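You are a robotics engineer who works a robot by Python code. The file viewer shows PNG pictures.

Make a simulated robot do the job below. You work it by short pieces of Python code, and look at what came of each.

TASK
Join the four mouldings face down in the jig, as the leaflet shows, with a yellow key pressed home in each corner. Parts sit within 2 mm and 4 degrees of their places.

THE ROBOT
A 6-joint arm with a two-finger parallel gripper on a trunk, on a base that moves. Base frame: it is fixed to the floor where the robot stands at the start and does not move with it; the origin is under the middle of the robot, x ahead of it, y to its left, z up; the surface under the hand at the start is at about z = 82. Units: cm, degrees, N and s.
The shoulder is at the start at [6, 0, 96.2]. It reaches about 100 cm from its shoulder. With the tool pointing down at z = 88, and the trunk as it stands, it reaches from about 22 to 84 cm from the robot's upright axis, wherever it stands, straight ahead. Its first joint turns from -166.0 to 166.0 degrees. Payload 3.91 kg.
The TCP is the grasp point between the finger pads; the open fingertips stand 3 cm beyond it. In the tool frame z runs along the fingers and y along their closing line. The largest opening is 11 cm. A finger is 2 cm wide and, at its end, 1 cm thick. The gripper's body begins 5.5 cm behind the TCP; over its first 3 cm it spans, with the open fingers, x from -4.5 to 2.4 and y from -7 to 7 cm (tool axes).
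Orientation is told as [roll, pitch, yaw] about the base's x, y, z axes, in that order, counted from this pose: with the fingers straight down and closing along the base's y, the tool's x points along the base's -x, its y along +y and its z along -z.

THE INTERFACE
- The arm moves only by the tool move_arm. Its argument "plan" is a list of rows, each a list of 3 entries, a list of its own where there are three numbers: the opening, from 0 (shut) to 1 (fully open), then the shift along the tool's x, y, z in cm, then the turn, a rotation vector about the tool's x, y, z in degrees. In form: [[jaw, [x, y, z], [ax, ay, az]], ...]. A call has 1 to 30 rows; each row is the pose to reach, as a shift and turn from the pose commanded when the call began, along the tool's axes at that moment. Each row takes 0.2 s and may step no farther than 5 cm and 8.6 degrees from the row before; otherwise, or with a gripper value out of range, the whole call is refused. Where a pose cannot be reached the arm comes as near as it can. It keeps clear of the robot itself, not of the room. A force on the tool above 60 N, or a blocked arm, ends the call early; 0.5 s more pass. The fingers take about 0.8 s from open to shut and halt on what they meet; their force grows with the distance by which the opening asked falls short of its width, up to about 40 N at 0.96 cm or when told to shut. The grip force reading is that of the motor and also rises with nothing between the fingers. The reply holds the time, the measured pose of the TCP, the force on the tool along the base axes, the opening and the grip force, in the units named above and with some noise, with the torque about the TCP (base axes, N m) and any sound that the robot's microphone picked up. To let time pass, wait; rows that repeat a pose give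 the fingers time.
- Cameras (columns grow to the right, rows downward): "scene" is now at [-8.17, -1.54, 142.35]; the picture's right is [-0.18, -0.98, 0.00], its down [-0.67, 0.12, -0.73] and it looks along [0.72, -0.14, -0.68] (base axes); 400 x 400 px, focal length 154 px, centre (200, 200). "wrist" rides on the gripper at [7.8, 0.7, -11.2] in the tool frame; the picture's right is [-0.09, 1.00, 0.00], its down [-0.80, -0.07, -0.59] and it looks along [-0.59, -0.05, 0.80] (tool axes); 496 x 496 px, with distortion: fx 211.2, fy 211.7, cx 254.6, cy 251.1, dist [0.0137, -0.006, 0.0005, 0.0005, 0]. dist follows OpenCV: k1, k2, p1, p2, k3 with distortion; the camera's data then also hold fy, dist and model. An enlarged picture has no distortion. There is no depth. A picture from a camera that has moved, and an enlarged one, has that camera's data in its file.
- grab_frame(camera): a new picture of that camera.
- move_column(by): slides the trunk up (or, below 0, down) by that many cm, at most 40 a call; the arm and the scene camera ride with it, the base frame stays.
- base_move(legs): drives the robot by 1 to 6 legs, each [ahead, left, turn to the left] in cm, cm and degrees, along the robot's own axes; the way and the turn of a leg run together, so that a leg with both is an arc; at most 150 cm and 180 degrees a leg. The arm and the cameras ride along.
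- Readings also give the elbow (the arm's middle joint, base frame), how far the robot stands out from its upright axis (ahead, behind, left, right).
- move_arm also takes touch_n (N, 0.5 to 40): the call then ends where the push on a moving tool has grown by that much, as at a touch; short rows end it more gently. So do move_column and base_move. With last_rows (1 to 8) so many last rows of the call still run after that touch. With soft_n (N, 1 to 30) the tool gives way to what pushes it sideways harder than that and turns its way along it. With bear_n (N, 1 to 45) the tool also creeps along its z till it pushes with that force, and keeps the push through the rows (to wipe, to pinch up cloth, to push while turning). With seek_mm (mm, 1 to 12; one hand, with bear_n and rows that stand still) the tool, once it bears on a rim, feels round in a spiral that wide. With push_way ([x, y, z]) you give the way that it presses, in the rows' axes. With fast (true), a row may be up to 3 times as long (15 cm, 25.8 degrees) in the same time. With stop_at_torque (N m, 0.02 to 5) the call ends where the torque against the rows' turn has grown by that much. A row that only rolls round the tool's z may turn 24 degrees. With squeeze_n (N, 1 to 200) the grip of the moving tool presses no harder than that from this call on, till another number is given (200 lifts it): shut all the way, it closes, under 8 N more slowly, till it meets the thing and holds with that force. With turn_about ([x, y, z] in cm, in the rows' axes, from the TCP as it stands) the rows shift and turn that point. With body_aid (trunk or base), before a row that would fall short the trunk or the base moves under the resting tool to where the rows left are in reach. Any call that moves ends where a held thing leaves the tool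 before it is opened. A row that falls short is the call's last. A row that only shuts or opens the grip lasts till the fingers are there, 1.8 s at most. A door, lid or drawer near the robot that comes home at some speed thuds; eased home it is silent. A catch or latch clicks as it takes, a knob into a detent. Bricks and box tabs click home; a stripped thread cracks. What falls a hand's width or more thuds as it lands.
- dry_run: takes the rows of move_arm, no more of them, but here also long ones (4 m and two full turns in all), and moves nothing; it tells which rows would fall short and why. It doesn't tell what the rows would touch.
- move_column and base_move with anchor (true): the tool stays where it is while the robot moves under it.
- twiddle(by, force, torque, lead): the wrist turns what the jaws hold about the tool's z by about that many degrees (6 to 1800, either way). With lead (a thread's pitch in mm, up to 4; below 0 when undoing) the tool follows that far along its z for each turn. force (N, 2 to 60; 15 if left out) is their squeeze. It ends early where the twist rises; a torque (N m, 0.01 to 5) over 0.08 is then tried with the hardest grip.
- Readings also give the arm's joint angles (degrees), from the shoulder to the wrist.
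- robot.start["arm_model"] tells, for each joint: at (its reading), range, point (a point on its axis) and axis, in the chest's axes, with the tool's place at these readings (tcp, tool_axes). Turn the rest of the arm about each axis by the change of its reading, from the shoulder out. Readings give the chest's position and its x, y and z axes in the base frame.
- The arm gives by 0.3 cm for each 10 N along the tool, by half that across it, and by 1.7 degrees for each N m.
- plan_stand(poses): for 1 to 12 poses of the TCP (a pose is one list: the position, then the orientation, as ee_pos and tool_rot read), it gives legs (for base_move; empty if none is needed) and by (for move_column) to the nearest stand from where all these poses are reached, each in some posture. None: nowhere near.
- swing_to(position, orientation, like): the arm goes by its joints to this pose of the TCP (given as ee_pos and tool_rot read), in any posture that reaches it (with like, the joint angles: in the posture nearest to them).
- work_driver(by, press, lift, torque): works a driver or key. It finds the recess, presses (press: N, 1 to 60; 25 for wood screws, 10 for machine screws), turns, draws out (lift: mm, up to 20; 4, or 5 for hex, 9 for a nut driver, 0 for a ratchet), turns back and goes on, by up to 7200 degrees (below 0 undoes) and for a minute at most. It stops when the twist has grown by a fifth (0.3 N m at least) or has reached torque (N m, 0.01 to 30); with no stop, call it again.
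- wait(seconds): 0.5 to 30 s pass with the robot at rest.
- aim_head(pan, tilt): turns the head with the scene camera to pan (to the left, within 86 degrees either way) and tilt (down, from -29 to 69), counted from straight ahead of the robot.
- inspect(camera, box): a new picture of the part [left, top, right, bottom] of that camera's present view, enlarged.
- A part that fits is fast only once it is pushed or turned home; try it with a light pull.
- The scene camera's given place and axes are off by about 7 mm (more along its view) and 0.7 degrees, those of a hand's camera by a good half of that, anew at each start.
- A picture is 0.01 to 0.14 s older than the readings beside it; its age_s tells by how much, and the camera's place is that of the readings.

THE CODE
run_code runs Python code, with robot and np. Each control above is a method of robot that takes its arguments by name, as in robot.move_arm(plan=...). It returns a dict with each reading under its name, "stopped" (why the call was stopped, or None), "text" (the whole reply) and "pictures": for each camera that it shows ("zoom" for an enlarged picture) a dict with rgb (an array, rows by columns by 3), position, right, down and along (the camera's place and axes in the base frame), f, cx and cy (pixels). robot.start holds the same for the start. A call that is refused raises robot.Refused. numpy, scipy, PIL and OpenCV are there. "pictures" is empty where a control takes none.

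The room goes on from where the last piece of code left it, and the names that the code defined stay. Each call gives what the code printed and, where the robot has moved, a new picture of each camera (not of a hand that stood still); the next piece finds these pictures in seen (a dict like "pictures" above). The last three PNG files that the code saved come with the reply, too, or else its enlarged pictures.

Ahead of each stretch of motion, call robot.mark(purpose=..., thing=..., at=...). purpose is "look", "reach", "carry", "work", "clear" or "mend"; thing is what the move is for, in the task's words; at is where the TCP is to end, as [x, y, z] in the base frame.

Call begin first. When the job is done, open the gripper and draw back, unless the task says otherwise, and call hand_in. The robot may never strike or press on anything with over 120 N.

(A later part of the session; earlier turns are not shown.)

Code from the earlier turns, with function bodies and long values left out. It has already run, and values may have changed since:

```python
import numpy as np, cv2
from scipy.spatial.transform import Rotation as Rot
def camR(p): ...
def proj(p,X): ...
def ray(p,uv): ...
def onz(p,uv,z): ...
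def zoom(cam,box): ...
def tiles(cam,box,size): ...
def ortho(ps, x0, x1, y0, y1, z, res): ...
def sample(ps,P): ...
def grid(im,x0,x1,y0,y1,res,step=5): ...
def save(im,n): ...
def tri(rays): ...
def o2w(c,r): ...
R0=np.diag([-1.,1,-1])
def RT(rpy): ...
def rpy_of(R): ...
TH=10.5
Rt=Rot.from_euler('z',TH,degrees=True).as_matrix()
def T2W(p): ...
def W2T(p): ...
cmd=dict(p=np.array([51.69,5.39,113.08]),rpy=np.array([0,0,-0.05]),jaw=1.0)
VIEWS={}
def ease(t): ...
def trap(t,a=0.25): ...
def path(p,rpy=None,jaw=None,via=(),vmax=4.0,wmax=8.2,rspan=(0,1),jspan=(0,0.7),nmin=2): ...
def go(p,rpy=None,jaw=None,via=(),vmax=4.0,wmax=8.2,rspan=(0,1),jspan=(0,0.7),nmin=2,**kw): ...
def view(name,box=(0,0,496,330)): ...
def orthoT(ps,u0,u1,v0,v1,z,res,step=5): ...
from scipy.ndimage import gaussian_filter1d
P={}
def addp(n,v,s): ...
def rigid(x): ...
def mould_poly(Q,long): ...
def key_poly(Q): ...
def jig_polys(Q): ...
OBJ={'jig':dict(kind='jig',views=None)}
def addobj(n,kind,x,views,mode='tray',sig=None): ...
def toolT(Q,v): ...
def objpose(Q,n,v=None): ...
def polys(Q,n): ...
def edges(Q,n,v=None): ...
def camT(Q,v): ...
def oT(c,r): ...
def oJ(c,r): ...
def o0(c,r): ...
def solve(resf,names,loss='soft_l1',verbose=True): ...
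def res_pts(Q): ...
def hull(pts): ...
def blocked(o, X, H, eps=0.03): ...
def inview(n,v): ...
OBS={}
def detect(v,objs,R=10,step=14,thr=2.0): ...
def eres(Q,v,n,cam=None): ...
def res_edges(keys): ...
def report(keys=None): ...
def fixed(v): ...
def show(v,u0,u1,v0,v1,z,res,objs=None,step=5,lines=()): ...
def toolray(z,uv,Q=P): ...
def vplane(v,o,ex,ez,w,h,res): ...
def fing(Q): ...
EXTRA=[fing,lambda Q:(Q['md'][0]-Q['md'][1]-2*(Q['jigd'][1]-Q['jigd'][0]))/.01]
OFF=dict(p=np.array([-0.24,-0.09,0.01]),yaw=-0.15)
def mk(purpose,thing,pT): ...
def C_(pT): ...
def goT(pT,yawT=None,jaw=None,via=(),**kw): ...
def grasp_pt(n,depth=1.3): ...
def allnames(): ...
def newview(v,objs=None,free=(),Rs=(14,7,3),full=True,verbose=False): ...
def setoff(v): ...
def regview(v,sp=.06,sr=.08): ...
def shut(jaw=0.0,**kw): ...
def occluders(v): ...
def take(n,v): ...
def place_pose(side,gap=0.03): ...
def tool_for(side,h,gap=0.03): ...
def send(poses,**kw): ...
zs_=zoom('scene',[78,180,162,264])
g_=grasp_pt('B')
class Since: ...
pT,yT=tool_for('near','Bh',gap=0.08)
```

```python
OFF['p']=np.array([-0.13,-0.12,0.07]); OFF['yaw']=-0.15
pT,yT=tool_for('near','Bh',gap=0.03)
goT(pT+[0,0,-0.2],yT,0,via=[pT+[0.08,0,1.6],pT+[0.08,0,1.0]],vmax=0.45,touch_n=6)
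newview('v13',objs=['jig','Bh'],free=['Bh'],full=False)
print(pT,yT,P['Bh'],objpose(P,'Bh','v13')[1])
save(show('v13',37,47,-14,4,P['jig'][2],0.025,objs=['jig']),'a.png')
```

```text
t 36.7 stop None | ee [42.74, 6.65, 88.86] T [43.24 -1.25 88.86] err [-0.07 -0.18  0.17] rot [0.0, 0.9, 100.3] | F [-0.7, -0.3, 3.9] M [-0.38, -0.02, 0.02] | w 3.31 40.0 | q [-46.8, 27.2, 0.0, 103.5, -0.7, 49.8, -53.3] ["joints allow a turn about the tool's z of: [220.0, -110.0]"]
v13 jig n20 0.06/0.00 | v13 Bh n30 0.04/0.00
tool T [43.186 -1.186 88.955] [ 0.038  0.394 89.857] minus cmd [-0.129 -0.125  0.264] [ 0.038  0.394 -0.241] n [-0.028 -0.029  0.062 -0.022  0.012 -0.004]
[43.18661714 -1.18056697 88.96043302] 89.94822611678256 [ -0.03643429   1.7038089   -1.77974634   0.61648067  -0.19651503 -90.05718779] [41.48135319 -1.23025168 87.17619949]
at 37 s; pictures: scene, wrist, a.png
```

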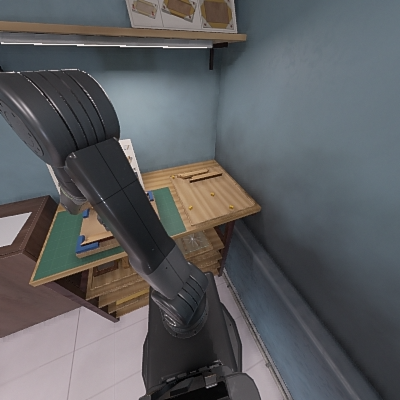

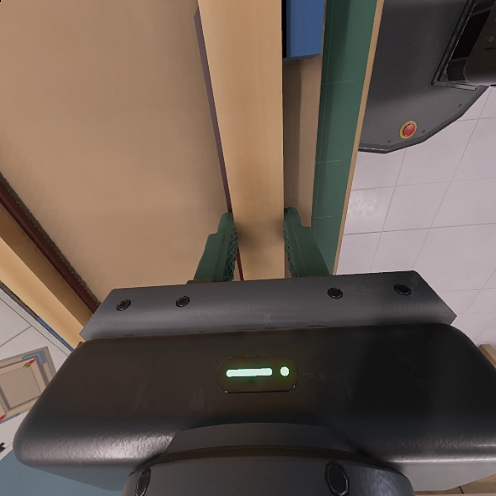

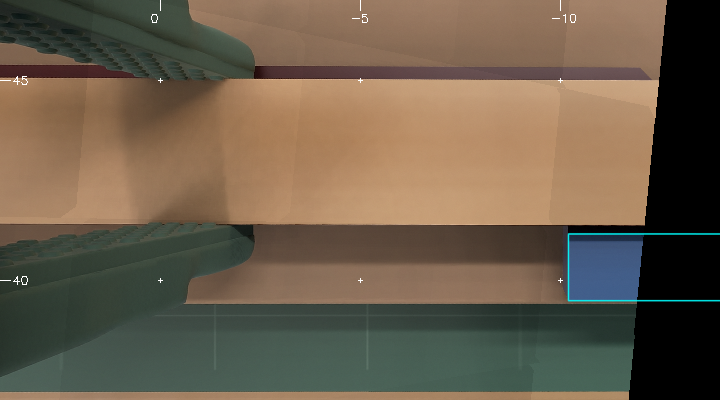

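```python
OBJ['Bh']['views']=Since(11,12); OBS.pop(('v13','Bh'),None); OBS.pop(('v8','Ah2'),None)
mk('clear','second long moulding',pT+[0,0,3])
shut(0.42)
g_=grasp_pt('C')
OFF['p']=np.array([-0.18,-0.05,0.08]); OFF['yaw']=-0.1
mk('reach','first short moulding',g_)
goT(g_+[0,0,5],P['C'][2]+90-0.2,0.42,via=[pT+[0,0,12],pT+[0,0,14],g_+[-2,4,15]],vmax=4.2)
newview('v14',objs=['C','D','k1','k2','k3','k4'],full=False)
zs_=zoom('scene',[78,180,162,264])
S3=tiles('scene',[70,180,170,262],66)
save(cv2.resize(zs_['rgb'],None,fx=2,fy=2,interpolation=cv2.INTER_CUBIC),'a.png')
```

```text
t 38.0 stop None | ee [42.71, 6.74, 89.0] T [43.22 -1.16 89.  ] err [-0.1  -0.09  0.31] rot [0.2, 0.8, 100.4] | F [0.2, 0.3, 0.1] M [0.0, 0.0, -0.02] | w 4.6 0.1 | q [-46.9, 27.3, 0.0, 103.5, -0.7, 49.9, -53.1] ['mean force: [0.07, 0.12, -0.53]', "joints allow a turn about the tool's z of: [220.0, -110.0]"]
t 43.6 stop None | ee [80.49, -40.72, 91.79] T [ 71.72 -54.71  91.79] err [-0.16 -0.26  0.13] rot [0.0, 0.1, 100.3] | F [-0.1, -0.9, 0.0] M [0.0, 0.01, 0.01] | w 4.6 0.0 | q [13.4, 65.3, 0.0, 26.8, -0.1, 87.7, -113.8] ["joints allow a turn about the tool's z of: [280.0, -50.0]"]
v14 C n113 0.15/0.00 | v14 D n60 0.13/0.00 | v14 k2 n26 0.06/0.00
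tool T [ 71.674 -54.533  91.723] [-0.008  0.053 89.835] minus cmd [-0.241 -0.1    0.062] [-0.008  0.053  0.085] n [-0.075  0.102  0.014  0.003 -0.004  0.003]
at 44 s; pictures: scene, wrist, a.png
```

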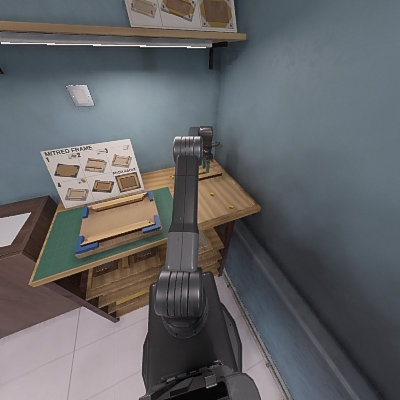

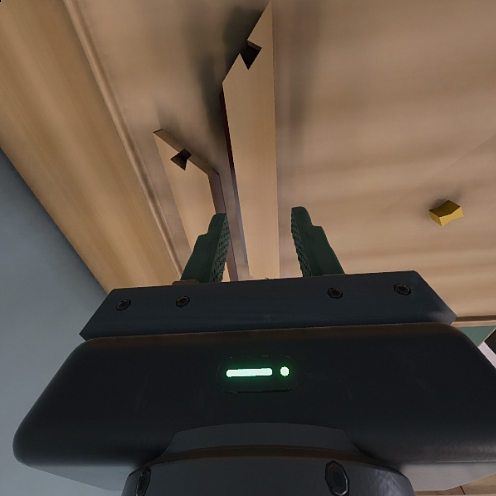

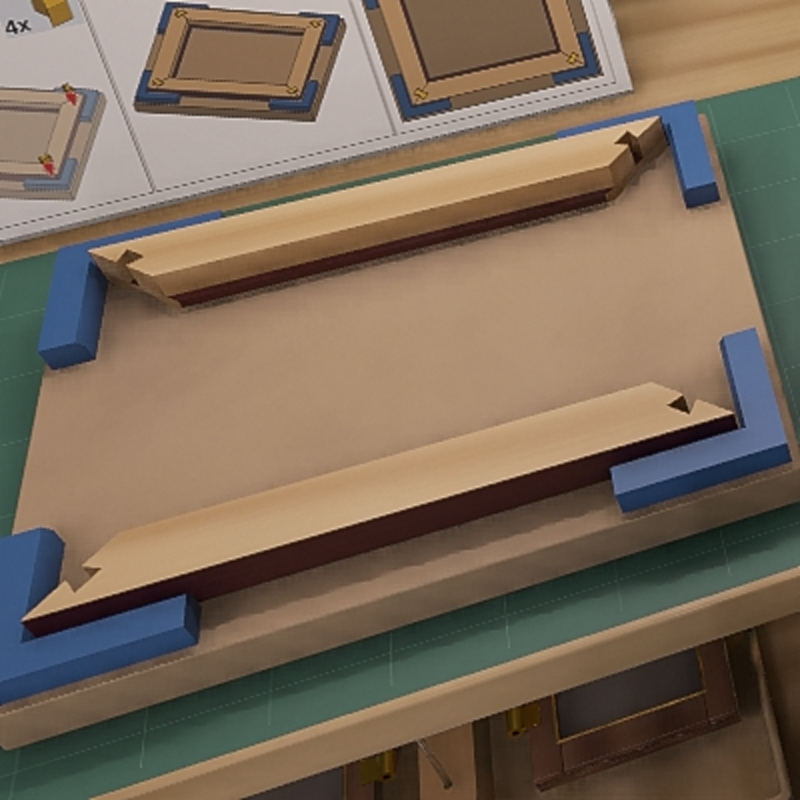

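```python
import inspect as _ins
_camT=camT
def camT(Q,v):
    V=VIEWS[v]
    if V.get('scene'):
        d=Q['n_'+v]; return Rot.from_rotvec(d[3:],degrees=True).as_matrix()@V['R'],V['p']+d[:3]
    return _camT(Q,v)
_occ2=occluders
def occluders(v):
    o=_occ2(v)
    return [x for x in o if x[0] not in('f','b')] if VIEWS[v].get('scene') else o
def sceneview(v,ts,init=None):
    T=[]
    for t in ts:
        s=496/400; T.append(dict(t,rgb=cv2.resize(t['rgb'],(496,496),interpolation=cv2.INTER_CUBIC),f=t['f']*s,cx=t['cx']*s,cy=t['cy']*s))
    VIEWS[v]=dict(scene=True,t=T,R=Rt.T@camR(ts[0]),p=W2T(ts[0]['position']),Rtool=np.eye(3),ptool=np.array([0,0,300.]),w=5)
    addp('n_'+v,[0]*6,[.8]*3+[.8]*3)
    if init is not None: P['n_'+v][:]=init
sceneview('s14',S3)
def res_sp(Q):
    out=[]; R,p=camT(Q,'s14'); E=edges(Q,'jig')
    for i,uv in [(9,(694,101)),(3,(58,249)),(21,(791,441)),(19,(611,467)),(14,(193,626)),(22,(755,328))]:
        d=(E[i,0]-p)@R; out.append((d[:2]/d[2]*zs_['f']+[zs_['cx'],zs_['cy']]-np.array(uv)/2))
    return np.concatenate(out)
print(solve(res_sp,['n_s14']).round(1))
addobj('Bj','long',[41.48,-1.23,0],Since(14),'jig')
for Rr in (5,3,2):
    detect('s14',['jig'],R=Rr); solve(res_edges([('s14','jig')]),['n_s14'],verbose=Rr==2)
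addobj('At','long',[65.56,-1.24,87.18,0,0,180],['s14'],'jig',[.1,.1,.2,2,.05,.3]); addobj('Bt','long',[41.48,-1.23,87.18,0,0,0],['s14'],'jig',[.1,.1,.2,2,.05,.3])
va,vb=OBJ['Aj']['views'],OBJ['Bj']['views']; OBJ['Aj']['views']=[];OBJ['Bj']['views']=[]
for Rr in (4,2):
    detect('s14',['At','Bt'],R=Rr); solve(res_edges([('s14','At'),('s14','Bt')]),['At','Bt'],verbose=Rr==2)
report([('s14',n) for n in('jig','At','Bt')]); print(P['jig'],P['jigd'],P['md'])
save(show('s14',36,70,-20,18,87.18,0.04,objs=['jig','At','Bt']),'a.png')
for n in('At','Bt'): OBS.pop(('s14',n)); OBJ.pop(n)
OBJ['Aj']['views'],OBJ['Bj']['views']=va,vb
```

```text
n_s14 [-1.2   -0.115  0.363 -0.227 -0.353 -1.032] +- [0.271 0.359 0.492 0.259 0.317 0.178]
[-0.  -0.7  0.1 -0.2 -1.2  0.7  0.3  0.4 -4.7  0.2  0.8 -0.6]
n_s14 [-1.194 -0.234  0.484 -0.203 -0.284 -0.973] +- [0.054 0.096 0.074 0.06  0.051 0.044]
At [ 65.498  -1.193  87.208  -0.1     0.008 180.097] +- [0.082 0.039 0.066 0.214 0.05  0.271]
Bt [41.452 -1.243 87.259  0.201 -0.008  0.001] +- [0.071 0.029 0.077 0.264 0.05  0.239]
s14 jig n121 0.13/0.00 | s14 At n64 0.19/0.00 | s14 Bt n68 0.20/0.00
[53.49214643 -1.2167029  86.28671735  0.00026005 -0.00113816 -0.005945  ] [12.34119553 15.34009062  1.6674824   6.34384815] [29.96529098 23.9688259   3.40602534  2.54555023  0.37886873  0.9214377   0.68732038]
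at 44 s; pictures: a.png
```

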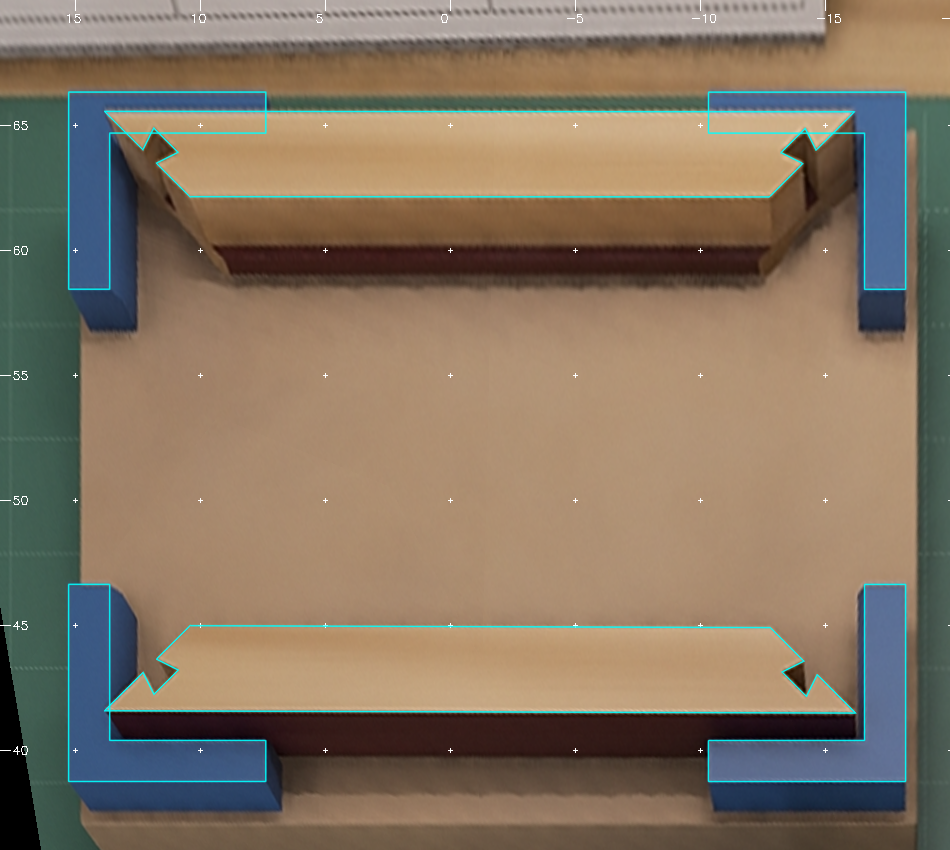

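```python
OBS.pop(('v12','Aj'),None)
solve(res_edges(list(OBS)),allnames(),verbose=False); print(P['md'],P['cam'],P['jig'],P['jigd'],P['zs'])
OFF['p']=np.array([-0.2,-0.07,0.06]); OFF['yaw']=0.08
g_=grasp_pt('C')
goT(g_,P['C'][2]+90,0.42,via=[g_+[0,0,3]],vmax=1.4)
shut(0)
OBJ['C']['views']=Since(0,14)
def grabview(v,n,h,kind,others,sig=[.02,.3,.3,1,1,1]):
    newview(v,objs=others,full=False)
    addobj(h,kind,take(n,v),Since(int(v[1:])),'hand',sig)
    for Rr in (14,6,3): detect(v,[h],R=Rr); solve(res_edges([(v,h)]),[h],verbose=False)
    report([(v,h)]); print(take(n,v).round(3),P[h].round(3))
grabview('v15','C','Ch','short',['D','k1','k2','k3','k4'])
save(show('v15',64,82,-68,-48,P['zs'][0],0.04),'a.png')
```

```text
[29.99663788 23.99733695  3.40871275  2.54473526  0.37953686  0.92283398  0.6885905 ] [-0.14390313 -0.2374275   0.00556574  0.47150376  0.15406361  0.27237223] [53.50392305 -1.20642583 86.25695781 -0.00016906 -0.00165747  0.00482227] [12.34508014 15.34508207  1.66776584  6.34605841] [84.99388734 84.3137584 ]
t 44.8 stop None | ee [80.55, -40.59, 86.7] T [ 71.8  -54.59  86.7 ] err [-0.18 -0.12  0.07] rot [0.0, 0.1, 100.3] | F [-0.4, 0.1, -0.1] M [-0.02, -0.01, 0.01] | w 4.6 0.1 | q [13.4, 67.7, 0.0, 30.1, -0.1, 82.1, -113.8] ["joints allow a turn about the tool's z of: [280.0, -50.0]"]
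t 45.9 stop None | ee [80.56, -40.61, 86.73] T [ 71.81 -54.61  86.73] err [-0.17 -0.14  0.1 ] rot [0.1, 0.0, 100.3] | F [0.3, -0.9, -0.4] M [-0.12, -0.04, -0.03] | w 3.3 39.9 | q [13.4, 67.8, 0.0, 29.8, -0.1, 82.3, -113.8] ['mean force: [0.02, 0.05, 0.1]', "joints allow a turn about the tool's z of: [280.0, -50.0]"]
v15 D n73 0.12/0.00 | v15 k2 n12 0.03/0.00
tool T [ 71.83  -54.619  86.735] [ 0.095 -0.012 89.809] minus cmd [-0.146 -0.147  0.101] [ 0.095 -0.012  0.035] n [-0.002 -0.     0.045 -0.019  0.021  0.035]
v15 Ch n97 0.09/0.00
[  0.084   1.741  -1.744  -0.012  -0.095 -89.955] [  0.115   1.712  -1.77   -0.127  -0.136 -89.998]
at 46 s; pictures: scene, wrist, a.png
```

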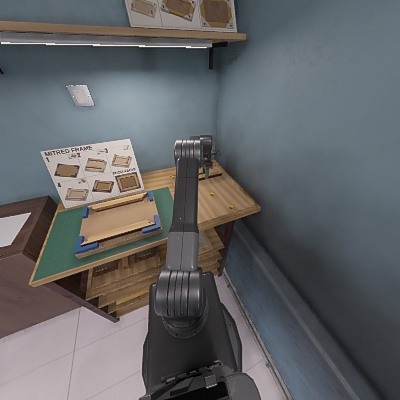

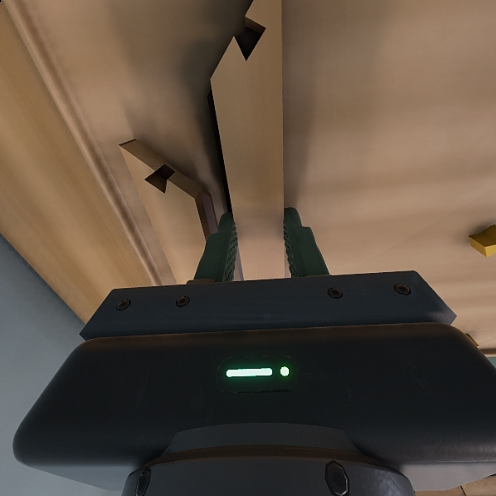

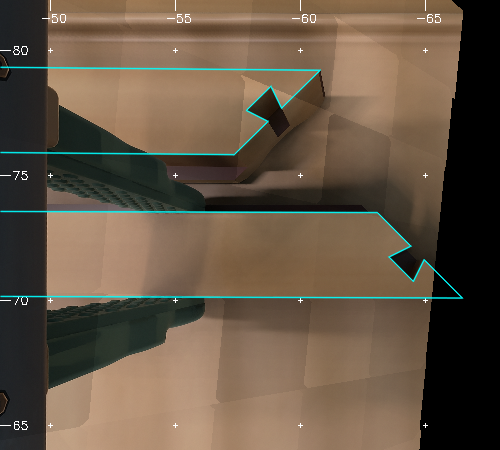

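```python
pT,yT=tool_for('left','Ch',gap=-0.1); print(pT,yT)
OFF['p']=np.array([-0.1,-0.15,0.08]); OFF['yaw']=0.05
mk('carry','first short moulding',pT)
goT(pT+[0,0,3.2],yT,0,via=[g_+[0,0,10],g_+[-4,2,14],pT+[0,-10,9]],vmax=4.3,rspan=(.2,.9))
P['Aj'][:]=[65.53,-1.2,180]; P['Bj'][:]=[41.49,-1.24,0]
newview('v16',objs=['jig'],full=False)
def refit(v,ns,Rs=(8,4,2.5),verbose=True):
    for Rr in Rs:
        detect(v,ns,R=Rr); ks=[(v,n) for n in ns if (v,n) in OBS]
        solve(res_edges(ks),[k[1] for k in ks],verbose=verbose and Rr==Rs[-1])
    report(ks)
refit('v16',['Ch','Aj','Bj'])
save(show('v16',36,70,-20,18,P['zj'][0],0.05,objs=['jig','Aj','Bj']),'a.png')
```

```text
[53.38816135 12.22696944 88.92671886] 0.0032586870468378493
t 51.7 stop None | ee [50.41, 21.78, 92.29] T [53.53 12.23 92.29] err [ 0.04 -0.12  0.24] rot [0.1, 0.2, 10.4] | F [0.4, 0.0, -1.5] M [-0.01, 0.0, 0.0] | w 3.3 39.5 | q [-51.5, 40.4, 0.0, 73.8, 0.2, 65.7, 40.9] ["joints allow a turn about the tool's z of: [130.0, -210.0]"]
v16 jig n64 0.11/0.00
tool T [53.444 12.172 92.106] [ 0.137  0.083 -0.002] minus cmd [-0.035 -0.194  0.059] [0.137 0.083 0.044] n [-0.026 -0.029 -0.18   0.095  0.008  0.107]
Ch [  0.127   1.713  -1.755  -0.099  -0.042 -89.998] +- [0.003 0.004 0.03  0.178 0.451 0.025]
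Aj [ 65.468  -1.175 180.168] +- [0.105 0.028 0.476]
Bj [41.571 -1.36  -0.135] +- [0.002 0.003 0.018]
v16 Ch n97 0.09/0.00 | v16 Aj n6 0.05/0.00 | v16 Bj n45 0.30/0.00
at 52 s; pictures: scene, wrist, a.png
```

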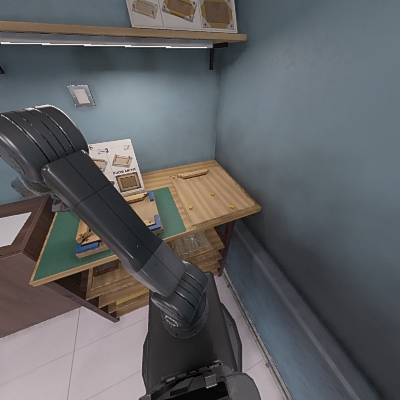

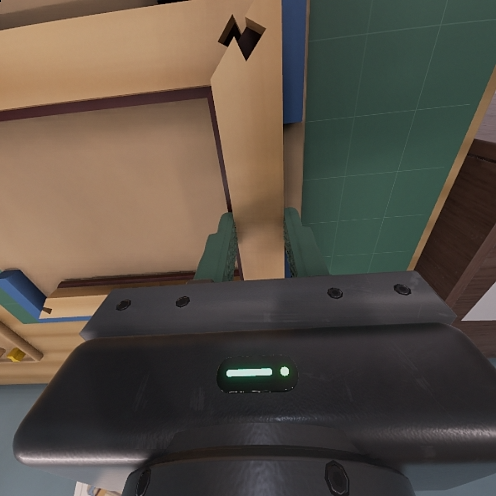

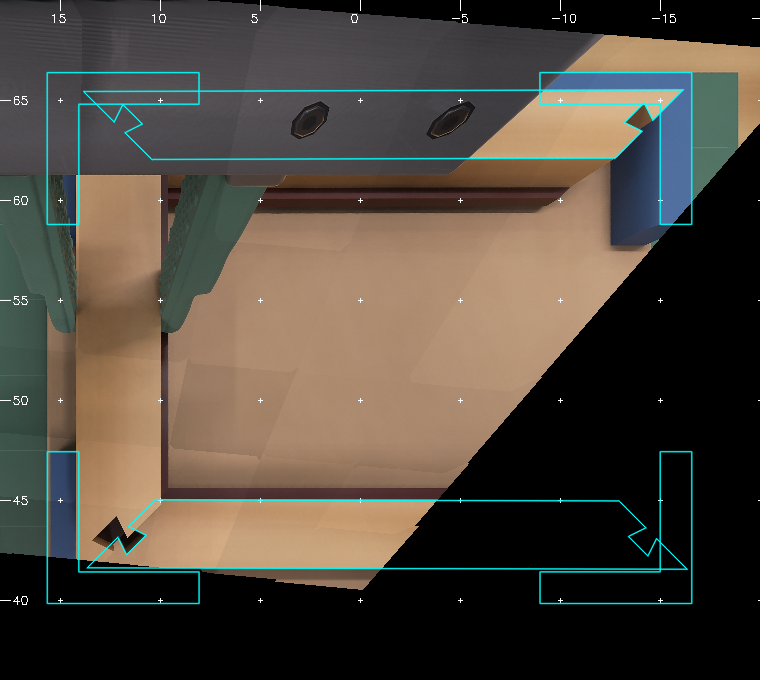

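```python
ei,xs=OBS[('v16','jig')]; print(ei,eres(P,'v16','jig').round(1))
ei,xs=OBS[('v16','Bj')]; print(ei,eres(P,'v16','Bj').round(1))
save(show('v16',40,49,7,17,P['zj'][0],0.01,objs=['jig','Bj'],step=1),'a.png')
save(show('v16',56,68,-18,-8,P['zj'][0],0.016,objs=['jig','Aj'],step=1),'b.png')
save(zoom('scene',[68,215,118,265])['rgb'],'c.png')
```

```text
[ 9  9  9  9  9  9  9  9  9  9  9  9  9  9  9  9  9  9  9 10 10 11 11 11 11 11 11 11 11 11 11 11 11 11 11 11 11 11 11 11 11 11 15 15 15 15 15 15 15 15 15 15 15 15 15 15 15 16 16 16 16 16 16 16] [ 0.1  0.2  0.2  0.2  0.2  0.1  0.1  0.1  0.1  0.   0.   0.1  0.1  0.  -0.   0.   0.   0.   0.  -0.3 -0.4  0.3  0.2  0.3  0.2  0.3  0.2  0.1  0.2  0.1  0.1  0.1  0.1  0.1  0.1  0.1  0.   0.   0.
  0.   0.   0.   0.3  0.3  0.2  0.1  0.   0.   0.1  0.  -0.1 -0.2 -0.2 -0.3 -0.3 -0.4 -0.4  0.1  0.   0.  -0.1 -0.1 -0.1 -0.2]
[ 1  1  1  1  2  2  2  2  2  2  2  2  2  2  2  2  2  3  3  3  5  5  5  5  5  5  5  5  5  5  5  5  5  5  5  5 11 11 11 11 11 11 11 11 11] [-0.6  1.9 -0.6 -0.6 -0.1 -0.1 -0.1 -0.1 -0.2 -0.1 -0.1 -0.  -0.1 -0.1 -0.1 -0.1  0.  -0.1 -0.1 -0.   0.7  0.7  0.6  0.6  0.5  0.5  0.3  0.4  0.3  0.4  0.4  0.3  0.3  0.2  0.1  0.1  0.7  0.6  0.7
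  0.7  0.6  0.6  0.5  0.1 -0.3]
at 52 s; pictures: a.png, b.png, c.png
```

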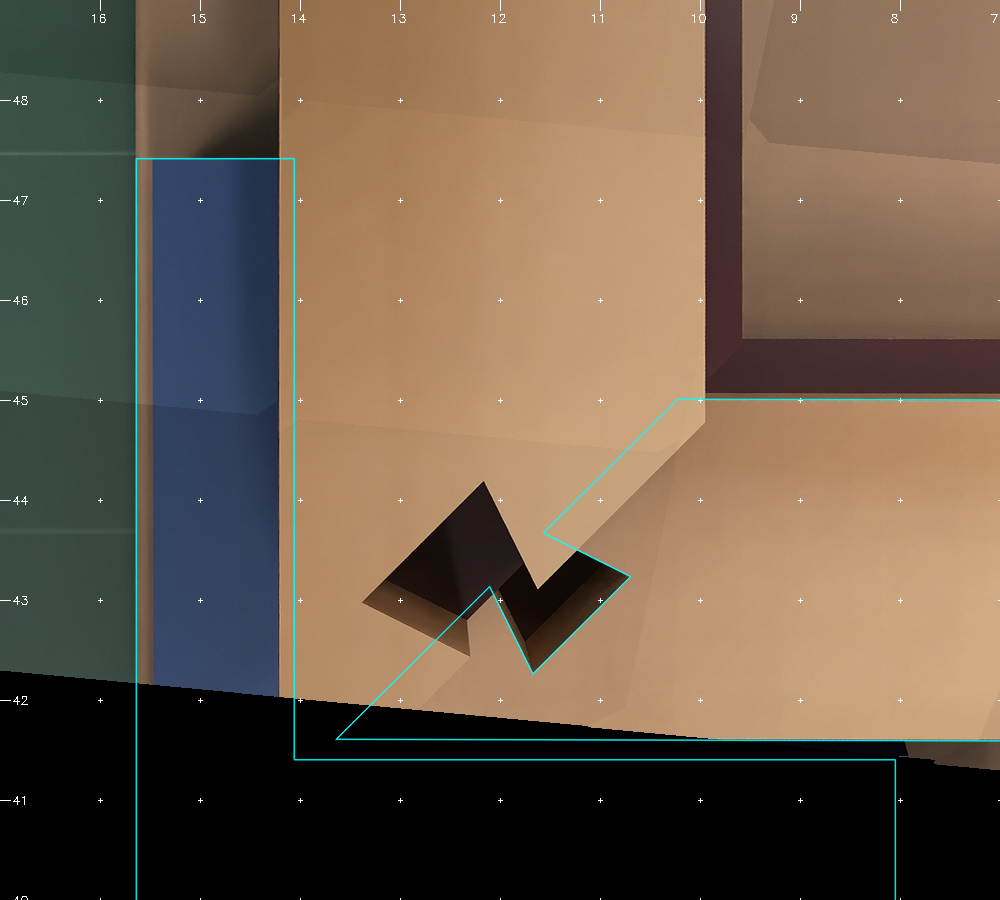

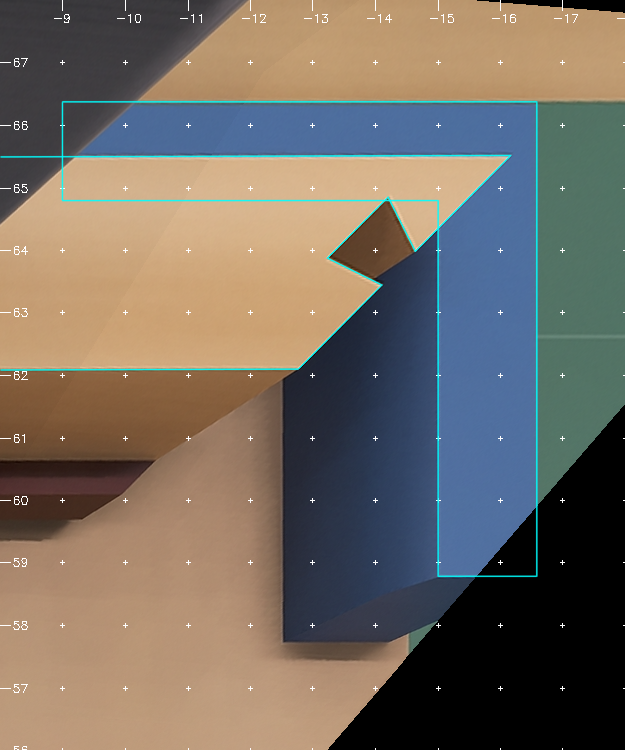

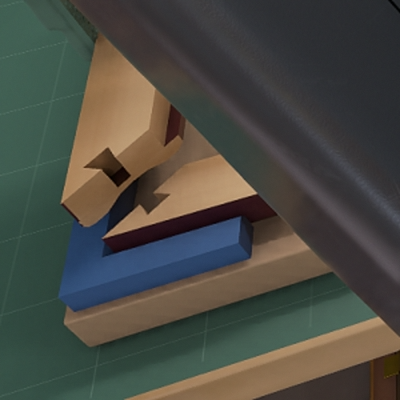

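```python
def colour_ok(kind,c,co):
    r,g_,b=c
    if kind=='jig': return b>r*1.15
    if kind=='key': return b<0.55*g_ and g_>0.66*r
    return r>b*1.1 and r>60 and g_>0.6*r
def detect(v,objs,R=10,step=14,thr=2.0):
    V=VIEWS[v]; Rc,pc=camT(P,v); occ=occluders(v); T=V['t']
    F=np.array([t['f'] for t in T]); CX=np.array([[t['cx'],t['cy']] for t in T])
    for n in objs:
        OBS.pop((v,n),None)
        if not inview(n,v): continue
        E=edges(P,n,v); ei=[]; xs=[]; Ro,_=objpose(P,n,v)
        sg=np.concatenate([np.full(len(p),np.sign((p[:,0]*np.roll(p[:,1],-1)-p[:,1]*np.roll(p[:,0],-1)).sum())) for p in polys(P,n)])
        for i,(a,b) in enumerate(E):
            if i in OBJ[n].get('skip',()) or i in OBJ[n].get('skipv',{}).get(v,()): continue
            inw=np.cross(Ro[:,2],b-a)*sg[i] if i<len(sg) else None
            ss=np.linspace(0,1,600); X=a+ss[:,None]*(b-a); c=(X-pc)@Rc
            ok=c[:,2]>1
            if not ok.any(): continue
            c[:,2]=np.maximum(c[:,2],1); x=c[:,:2]/c[:,2:]
            L=np.r_[0,np.cumsum(np.linalg.norm(np.diff(x,axis=0),axis=1))]*1238
            if L[-1]<14: continue
            uv=CX[None]+F[None,:,None]*x[:,None]; mar=np.minimum(uv,496-uv).min(2)
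            ok&=mar.max(1)>R+4; mg=min(max(6,min(L[-1]*.08,20)),L[-1]*.35); ok&=(L>mg)&(L<L[-1]-mg)
            if not ok.any(): continue
            for m,H in occ:
                if m!=n: ok&=~blocked(pc,X,H)
            if not ok.any(): continue
            idx=np.where(ok)[0]; cl=np.cumsum(np.gradient(L)[idx]); k=int(np.clip(cl[-1]/step,1,24))
            for s in np.unique(idx[np.minimum(np.searchsorted(cl,(np.arange(k)+.5)/k*cl[-1]),len(idx)-1)]):
                cj=c[s]; xj=x[s]; j=mar[s].argmax()
                c2=cj+(b-a)@Rc*1e-3; d=c2[:2]/c2[2]-xj; d/=np.linalg.norm(d); nn=np.array([-d[1],d[0]])
                if inw is not None:
                    c3=cj+inw@Rc*1e-3
                    if (c3[:2]/c3[2]-xj)@nn<0: nn=-nn
                tt=np.arange(-R-4,R+4.01,.25); al=np.arange(-3,3.1,1)
                G=uv[s,j]-.5+tt[None,:,None]*nn+al[:,None,None]*d
                if 'fl' not in T[j]: T[j]['fl']=np.ascontiguousarray(T[j]['rgb'])
                pr=cv2.remap(T[j]['fl'],G[...,0].astype(np.float32),G[...,1].astype(np.float32),cv2.INTER_LINEAR,borderMode=cv2.BORDER_REPLICATE).astype(float).mean(0)
                gm=np.linalg.norm(gaussian_filter1d(pr,3.0,axis=0,order=1,mode='nearest'),axis=1)*4
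                pk=[q for q in range(14,len(tt)-14) if gm[q]>=gm[q-1] and gm[q]>gm[q+1] and gm[q]>thr and abs(tt[q])<=R and gm[q]>.35*gm[q-12:q+13].max()
                    and (inw is None or colour_ok(OBJ[n]['kind'],pr[q+12],pr[q-12]))]
                if not pk: continue
                q=max(pk,key=lambda q:min(gm[q],12)*np.exp(-(tt[q]/R)**2*1.5)+gm[q]*.01)
                off=tt[q]+.25*.5*(gm[q-1]-gm[q+1])/(gm[q-1]-2*gm[q]+gm[q+1])
                ei.append(i); xs.append(np.r_[xj+nn*off/F[j],1])
        if ei: OBS[(v,n)]=(np.array(ei),np.array(xs))
P['Aj'][:]=[65.53,-1.2,180]; P['Bj'][:]=[41.49,-1.24,0]
for k in [('v16','Aj'),('v16','Bj'),('v16','Ch')]: OBS.pop(k,None)
newview('v16',objs=['jig'],full=False,Rs=(22,10,4))
refit('v16',['Ch','Aj','Bj'],Rs=(12,6,3))
print([('%d:%d'%(i,(OBS[('v16','jig')][0]==i).sum())) for i in np.unique(OBS[('v16','jig')][0])])
print('C now',objpose(P,'Ch','v16')[1],place_pose('left',0.0)[1])
save(show('v16',40,49,7,17,P['zj'][0],0.01,objs=['jig','Bj'],step=1),'a.png')
```

```text
v16 jig n69 0.05/0.00
tool T [53.433 12.316 92.192] [ 0.152  0.109 -0.093] minus cmd [-0.072 -0.054  0.145] [ 0.152  0.109 -0.046] n [-0.037  0.116 -0.094  0.11   0.034  0.016]
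Ch [  0.127   1.713  -1.756  -0.119  -0.049 -89.998] +- [0.003 0.004 0.028 0.162 0.458 0.023]
Aj [ 65.517  -1.175 180.084] +- [0.09  0.019 0.437]
Bj [41.532 -1.206 -0.185] +- [0.002 0.003 0.014]
v16 Ch n100 0.08/0.00 | v16 Aj n7 0.03/0.00 | v16 Bj n64 0.13/0.00
['9:19', '10:1', '11:19', '15:24', '16:6']
C now [53.55933915 14.03378965 90.43993833] [53.50263075 13.83865884 87.15691342]
at 52 s; pictures: a.png
```

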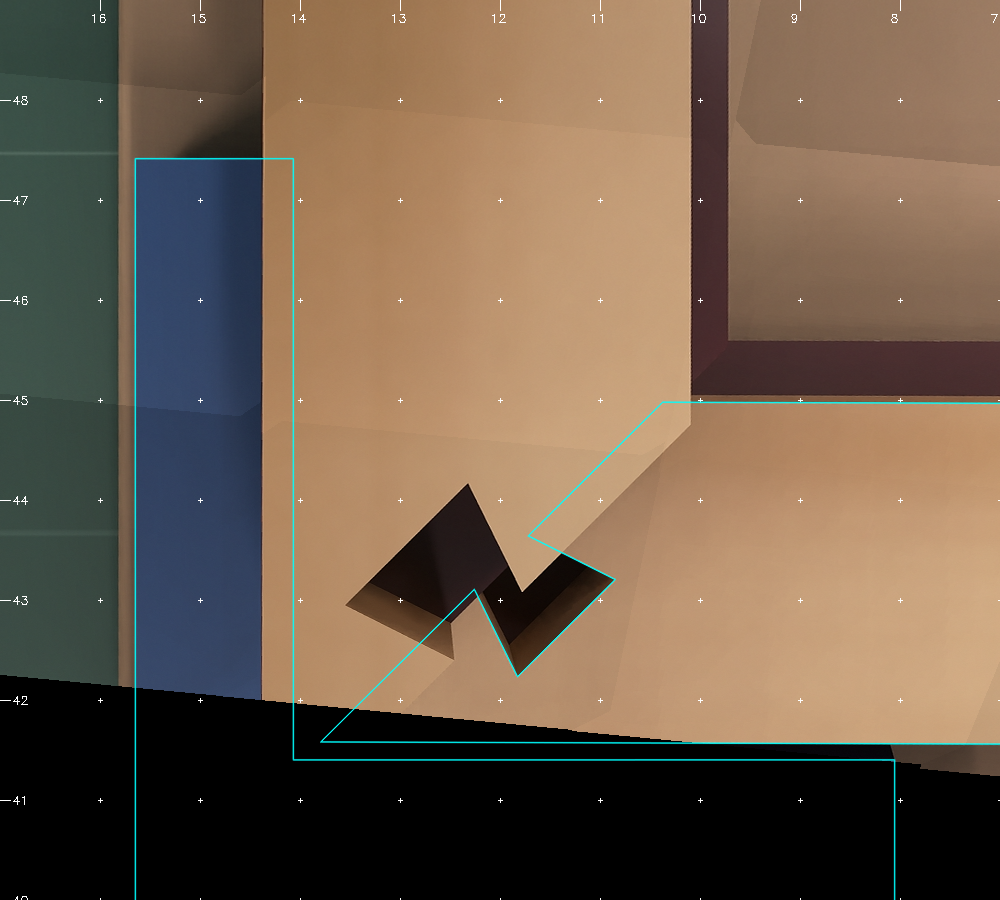

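```python
def goL(wps,yawT=None,jaw=None,step=0.4,rp=None,**kw):
    X=np.array([cmd['p']]+[C_(w) for w in wps]); out=[]
    for a,b in zip(X[:-1],X[1:]):
        n=max(1,int(np.ceil(np.linalg.norm(b-a)/step))); out+=[a+(b-a)*(i+1)/n for i in range(n)]
    r1=cmd['rpy'].copy()
    if yawT is not None: r1[2]=yawT+TH-OFF['yaw']
    if rp is not None: r1[:2]=rp
    k=min(3,len(out))
    return send([(p,cmd['rpy']+(r1-cmd['rpy'])*min(1,(i+1)/k),cmd['jaw'] if jaw is None else jaw) for i,p in enumerate(out)],**kw)
OFF['p']=np.array([-0.09,-0.08,0.1]); OFF['yaw']=-0.05
pT,yT=tool_for('left','Ch',gap=0.0); pT[0]+=0.03
goL([pT+[0,.16,2.5],pT+[0,.14,1.6],pT+[0,0,1.0],pT+[-.02,-.03,-.2]],yT,0,step=.35,touch_n=7)
OBJ['Aj']['views']=Since(9); 
newview('v17',objs=['jig'],full=False,Rs=(22,10,4))
old={n:P[n].copy() for n in('Ch','Aj','Bj')}
refit('v17',['Ch','Aj','Bj'],Rs=(12,6,3))
print('C now',objpose(P,'Ch','v17')[1],rpy_of(objpose(P,'Ch','v17')[0]@R0),place_pose('left',0.0)[1])
save(show('v17',40,49,7,17,P['zj'][0],0.0125,objs=['jig'],step=1),'a.png')
```

```text
t 54.4 stop None | ee [50.23, 21.58, 88.88] T [53.32 12.06 88.88] err [-0.15 -0.12  0.27] rot [0.1, 0.2, 10.5] | F [-2.9, 0.0, 5.0] M [-0.05, -0.16, 0.12] | w 3.3 39.9 | q [-51.3, 42.8, 0.0, 75.8, 0.2, 61.4, 40.7] ["joints allow a turn about the tool's z of: [130.0, -210.0]"]
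v17 jig n63 0.06/0.00
tool T [53.429 12.055 88.896] [0.122 0.114 0.002] minus cmd [-0.04  -0.112  0.283] [ 0.122  0.114 -0.051] n [ 0.093 -0.062  0.001  0.07   0.039 -0.009]
Ch [  0.127   1.714  -1.746  -0.02    0.05  -89.984] +- [0.003 0.004 0.028 0.162 0.456 0.022]
Aj [ 65.535  -1.22  180.071] +- [0.366 0.059 1.929]
Bj [41.646 -1.247  0.648] +- [0.006 0.002 0.03 ]
v17 Ch n100 0.10/0.00 | v17 Aj n4 0.03/0.00 | v17 Bj n34 0.57/0.15
C now [53.55258392 13.77296594 87.1535056 ] [ -0.1337682    0.17251306 -89.98266012] [53.50263075 13.83865884 87.15691342]
at 54 s; pictures: scene, wrist, a.png
```

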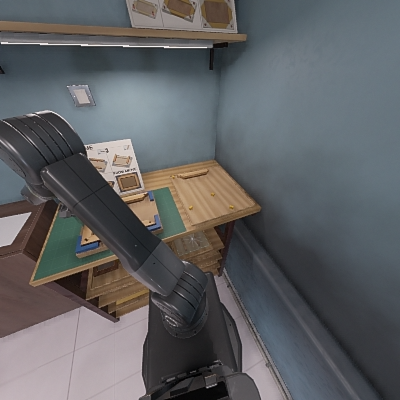

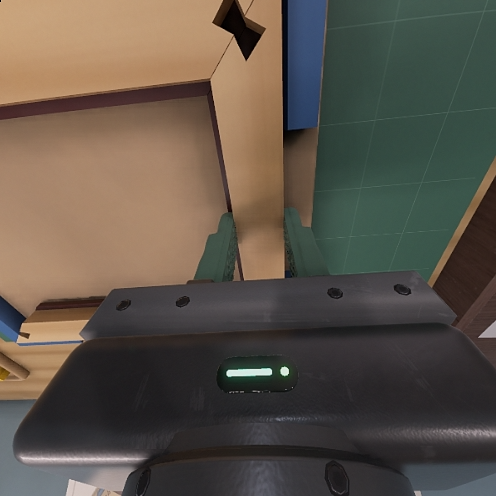

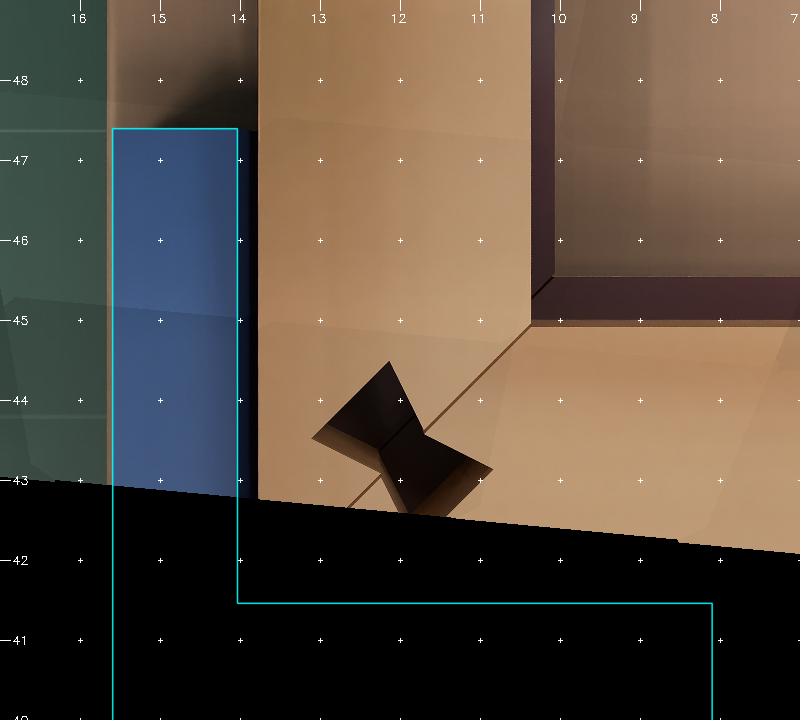

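```python
for k in [('v17','Aj'),('v17','Bj'),('v16','Aj'),('v16','Bj'),('v17','Ch'),('v16','Ch')]: OBS.pop(k,None)
P['Bj'][:]=[41.49,-1.22,0]; P['Aj'][:]=[65.53,-1.21,180]
OBJ['Ch']['views']=Since(15,17); refit('v15',['Ch'],verbose=False)
addobj('Cj','short',[53.55,13.78,-90],Since(18),'jig')
mk('clear','first short moulding',pT+[0,0,3])
shut(0.42)
g_=grasp_pt('D')
OFF['p']=np.array([-0.2,-0.08,0.07]); OFF['yaw']=-0.15
mk('reach','second short moulding',g_)
a=dict(via=[pT+[0,0,12],pT+[0,0,14],g_+[-4,6,15]],vmax=4.3,rspan=(.12,.9))
goT(g_+[0,0,4],P['D'][2]-90,0.42,dry=True,**a)
goT(g_+[0,0,4],P['D'][2]-90,0.42,**a)
newview('v18',objs=['D','k1','k2','k3','k4'],full=False); print(g_,P['D'])
zs_=zoom('scene',[78,180,162,264])
save(cv2.resize(zs_['rgb'],None,fx=2,fy=2,interpolation=cv2.INTER_CUBIC),'a.png')
```

```text
v15 Ch n100 0.10/0.00
t 56.0 stop None | ee [50.4, 21.47, 88.96] T [53.47 11.93 88.96] err [ 0.02 -0.23  0.35] rot [0.0, 0.3, 10.5] | F [-0.2, 0.0, -0.1] M [0.0, 0.0, 0.0] | w 4.59 0.0 | q [-51.3, 42.8, 0.0, 75.7, 0.2, 61.5, 40.6] ['mean force: [-0.81, 0.02, 0.05]', "joints allow a turn about the tool's z of: [130.0, -210.0]"]
every row is in reach
t 61.8 stop None | ee [85.3, -34.01, 90.72] T [ 77.67 -48.99  90.72] err [-0.09 -0.25  0.1 ] rot [-0.1, -0.2, 99.9] | F [0.2, 0.0, 0.9] M [-0.01, 0.01, 0.02] | w 4.59 0.0 | q [7.7, 72.0, 0.0, 14.4, 0.2, 93.5, -107.6] ["joints allow a turn about the tool's z of: [280.0, -60.0]"]
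v18 D n99 0.09/0.00
tool T [ 77.614 -48.914  90.797] [-0.023 -0.12  89.295] minus cmd [-0.161 -0.193  0.173] [-0.023 -0.12  -0.322] n [-0.073 -0.02  -0.031  0.014  0.01  -0.071]
[ 77.59592075 -48.79594164  86.69388734] [ 79.3002036  -48.81177277 179.46779324]
at 62 s; pictures: scene, wrist, a.png
```

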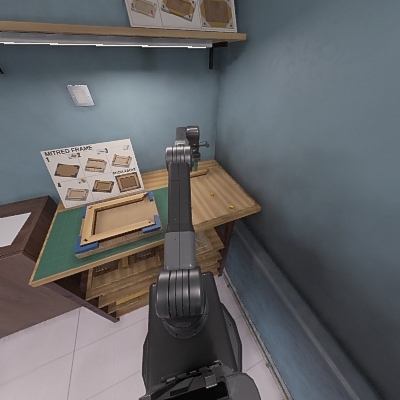

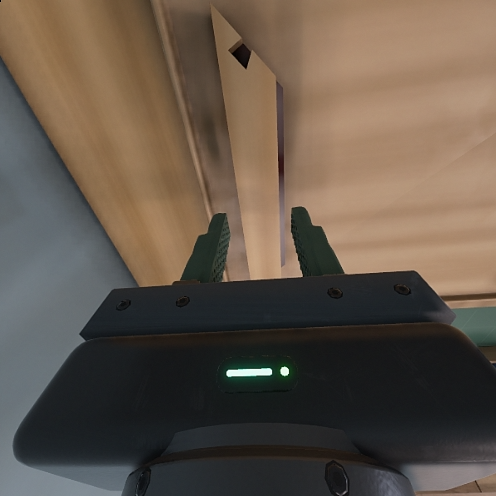

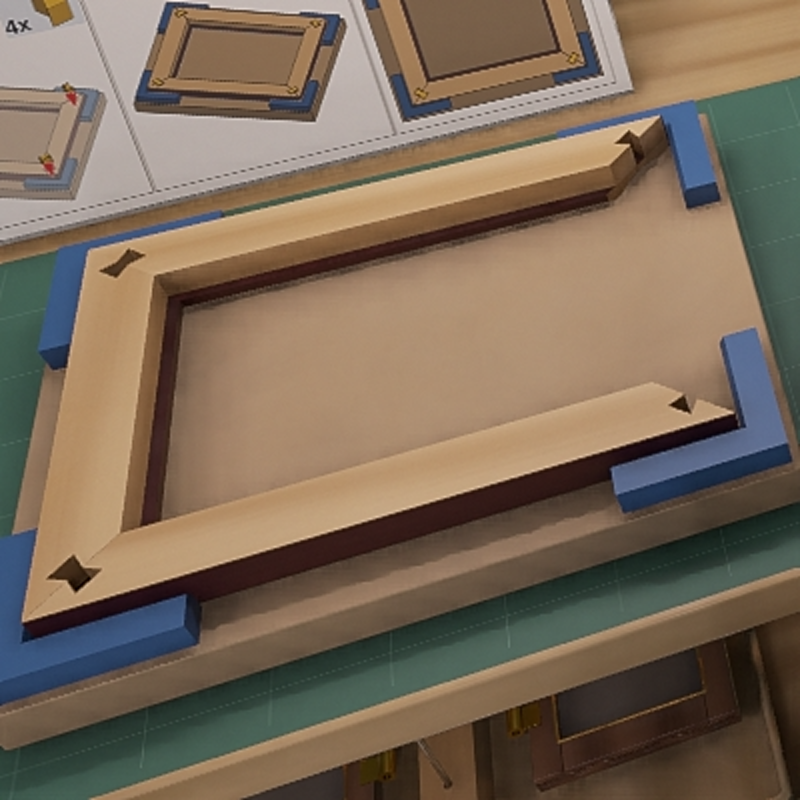

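```python
OFF['p']=np.array([-0.15,-0.17,0.11]); OFF['yaw']=-0.25
goT(g_,P['D'][2]-90,0.42,via=[g_+[0,0,2.5]],vmax=1.4)
shut(0)
OBJ['D']['views']=Since(0,18)
view('v19'); regview('v19')
addobj('Dh','short',take('D','v19'),Since(19),'hand',[.2,.3,.3,1,1,1])
refit('v19',['Dh'],Rs=(16,8,3)); print(take('D','v19'))
save(show('v19',70,84,-62,-44,P['zs'][0],0.04),'a.png')
```

```text
t 63.0 stop None | ee [85.16, -33.83, 86.83] T [ 77.57 -48.78  86.83] err [-0.18 -0.16  0.25] rot [0.0, -0.2, 99.9] | F [0.0, 1.5, -0.6] M [0.0, 0.01, 0.03] | w 4.59 0.0 | q [7.7, 73.1, 0.0, 18.4, 0.2, 88.4, -107.6] ["joints allow a turn about the tool's z of: [280.0, -60.0]"]
t 63.9 stop None | ee [85.15, -33.8, 86.88] T [ 77.56 -48.75  86.88] err [-0.19 -0.13  0.3 ] rot [0.2, -0.3, 100.2] | F [0.7, 0.0, 1.6] M [-0.21, -0.01, -0.01] | w 3.32 39.8 | q [7.6, 73.3, 0.0, 18.1, 0.1, 88.7, -108.0] ['mean force: [-0.08, -0.13, 1.04]', "joints allow a turn about the tool's z of: [280.0, -60.0]"]
Dh [-0.092 -1.691 -1.843  0.297  0.038 89.674] +- [0.003 0.004 0.024 0.16  0.478 0.024]
v19 Dh n99 0.08/0.00
[-0.06429512 -1.68046418 -1.85818674  0.12935842  0.12450176 89.75138693]
at 64 s; pictures: scene, wrist, a.png
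```

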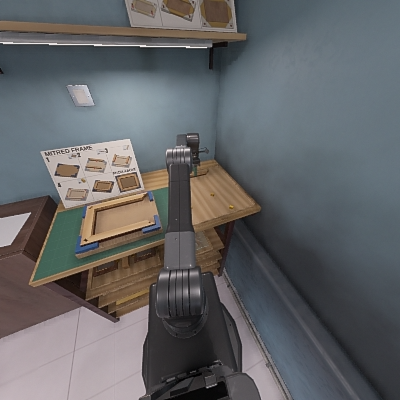

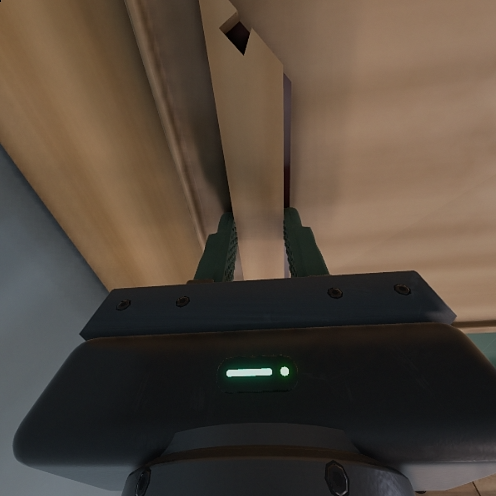

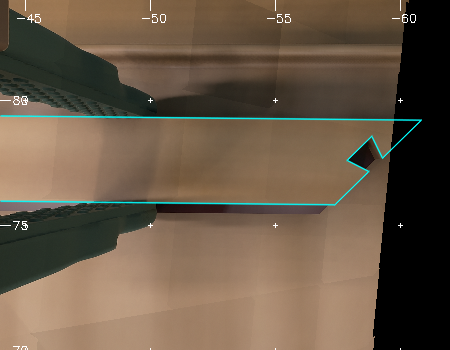

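```python
pT,yT=tool_for('right','Dh',gap=-0.14); print(pT,yT)
OFF['p']=np.array([-0.08,-0.1,0.1]); OFF['yaw']=0.0
mk('carry','second short moulding',pT)
goT(pT+[0,0,3.2],yT,0,via=[g_+[0,0,10],g_+[-3,0,13],pT+[3,-5,8]],vmax=3.8,rspan=(.2,.95))
newview('v20',objs=['jig'],full=False,Rs=(22,10,4))
refit('v20',['Dh','Aj','Bj','Cj'],Rs=(12,6,3))
print([('%d:%d'%(i,(OBS[('v20','jig')][0]==i).sum())) for i in np.unique(OBS[('v20','jig')][0])])
print('D now',objpose(P,'Dh','v20')[1],rpy_of(objpose(P,'Dh','v20')[0]@R0),place_pose('right',0.0)[1])
save(show('v20',40,49,-19,-9,P['zj'][0],0.0125,objs=['jig','Bj'],step=1),'a.png')
```

```text
[ 53.58709142 -14.69965023  89.00008272] 0.3307876665468541
t 68.5 stop None | ee [55.34, -4.85, 92.31] T [ 53.53 -14.85  92.31] err [-0.11 -0.26  0.21] rot [-0.1, 0.4, 11.1] | F [0.2, 0.3, -1.4] M [-0.01, 0.0, 0.02] | w 3.32 40.1 | q [-23.8, 30.5, 0.0, 90.8, 0.0, 59.1, 12.7] ["joints allow a turn about the tool's z of: [160.0, -180.0]"]
v20 jig n28 0.05/0.00
tool T [ 53.573 -14.826  92.237] [-0.008  0.205  0.497] minus cmd [-0.071 -0.227  0.137] [-0.008  0.205  0.167] n [ 0.051  0.043 -0.058  0.013  0.005  0.01 ]
Dh [-0.085 -1.691 -1.845  0.31   0.019 89.689] +- [0.003 0.004 0.025 0.163 0.479 0.024]
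Aj [ 65.612  -1.24  179.966] +- [0.399 2.    2.527]
Bj [41.503 -1.249  0.004] +- [0.003 0.003 0.018]
v20 Dh n99 0.09/0.00 | v20 Aj n4 0.01/0.00 | v20 Bj n43 0.09/0.00
['10:1', '21:24', '22:3']
D now [ 53.49556499 -16.51746534  90.39217996] [ 0.51417836  0.02747076 90.18612487] [ 53.50516327 -16.2515052   87.1570022 ]
at 69 s; pictures: scene, wrist, a.png
```

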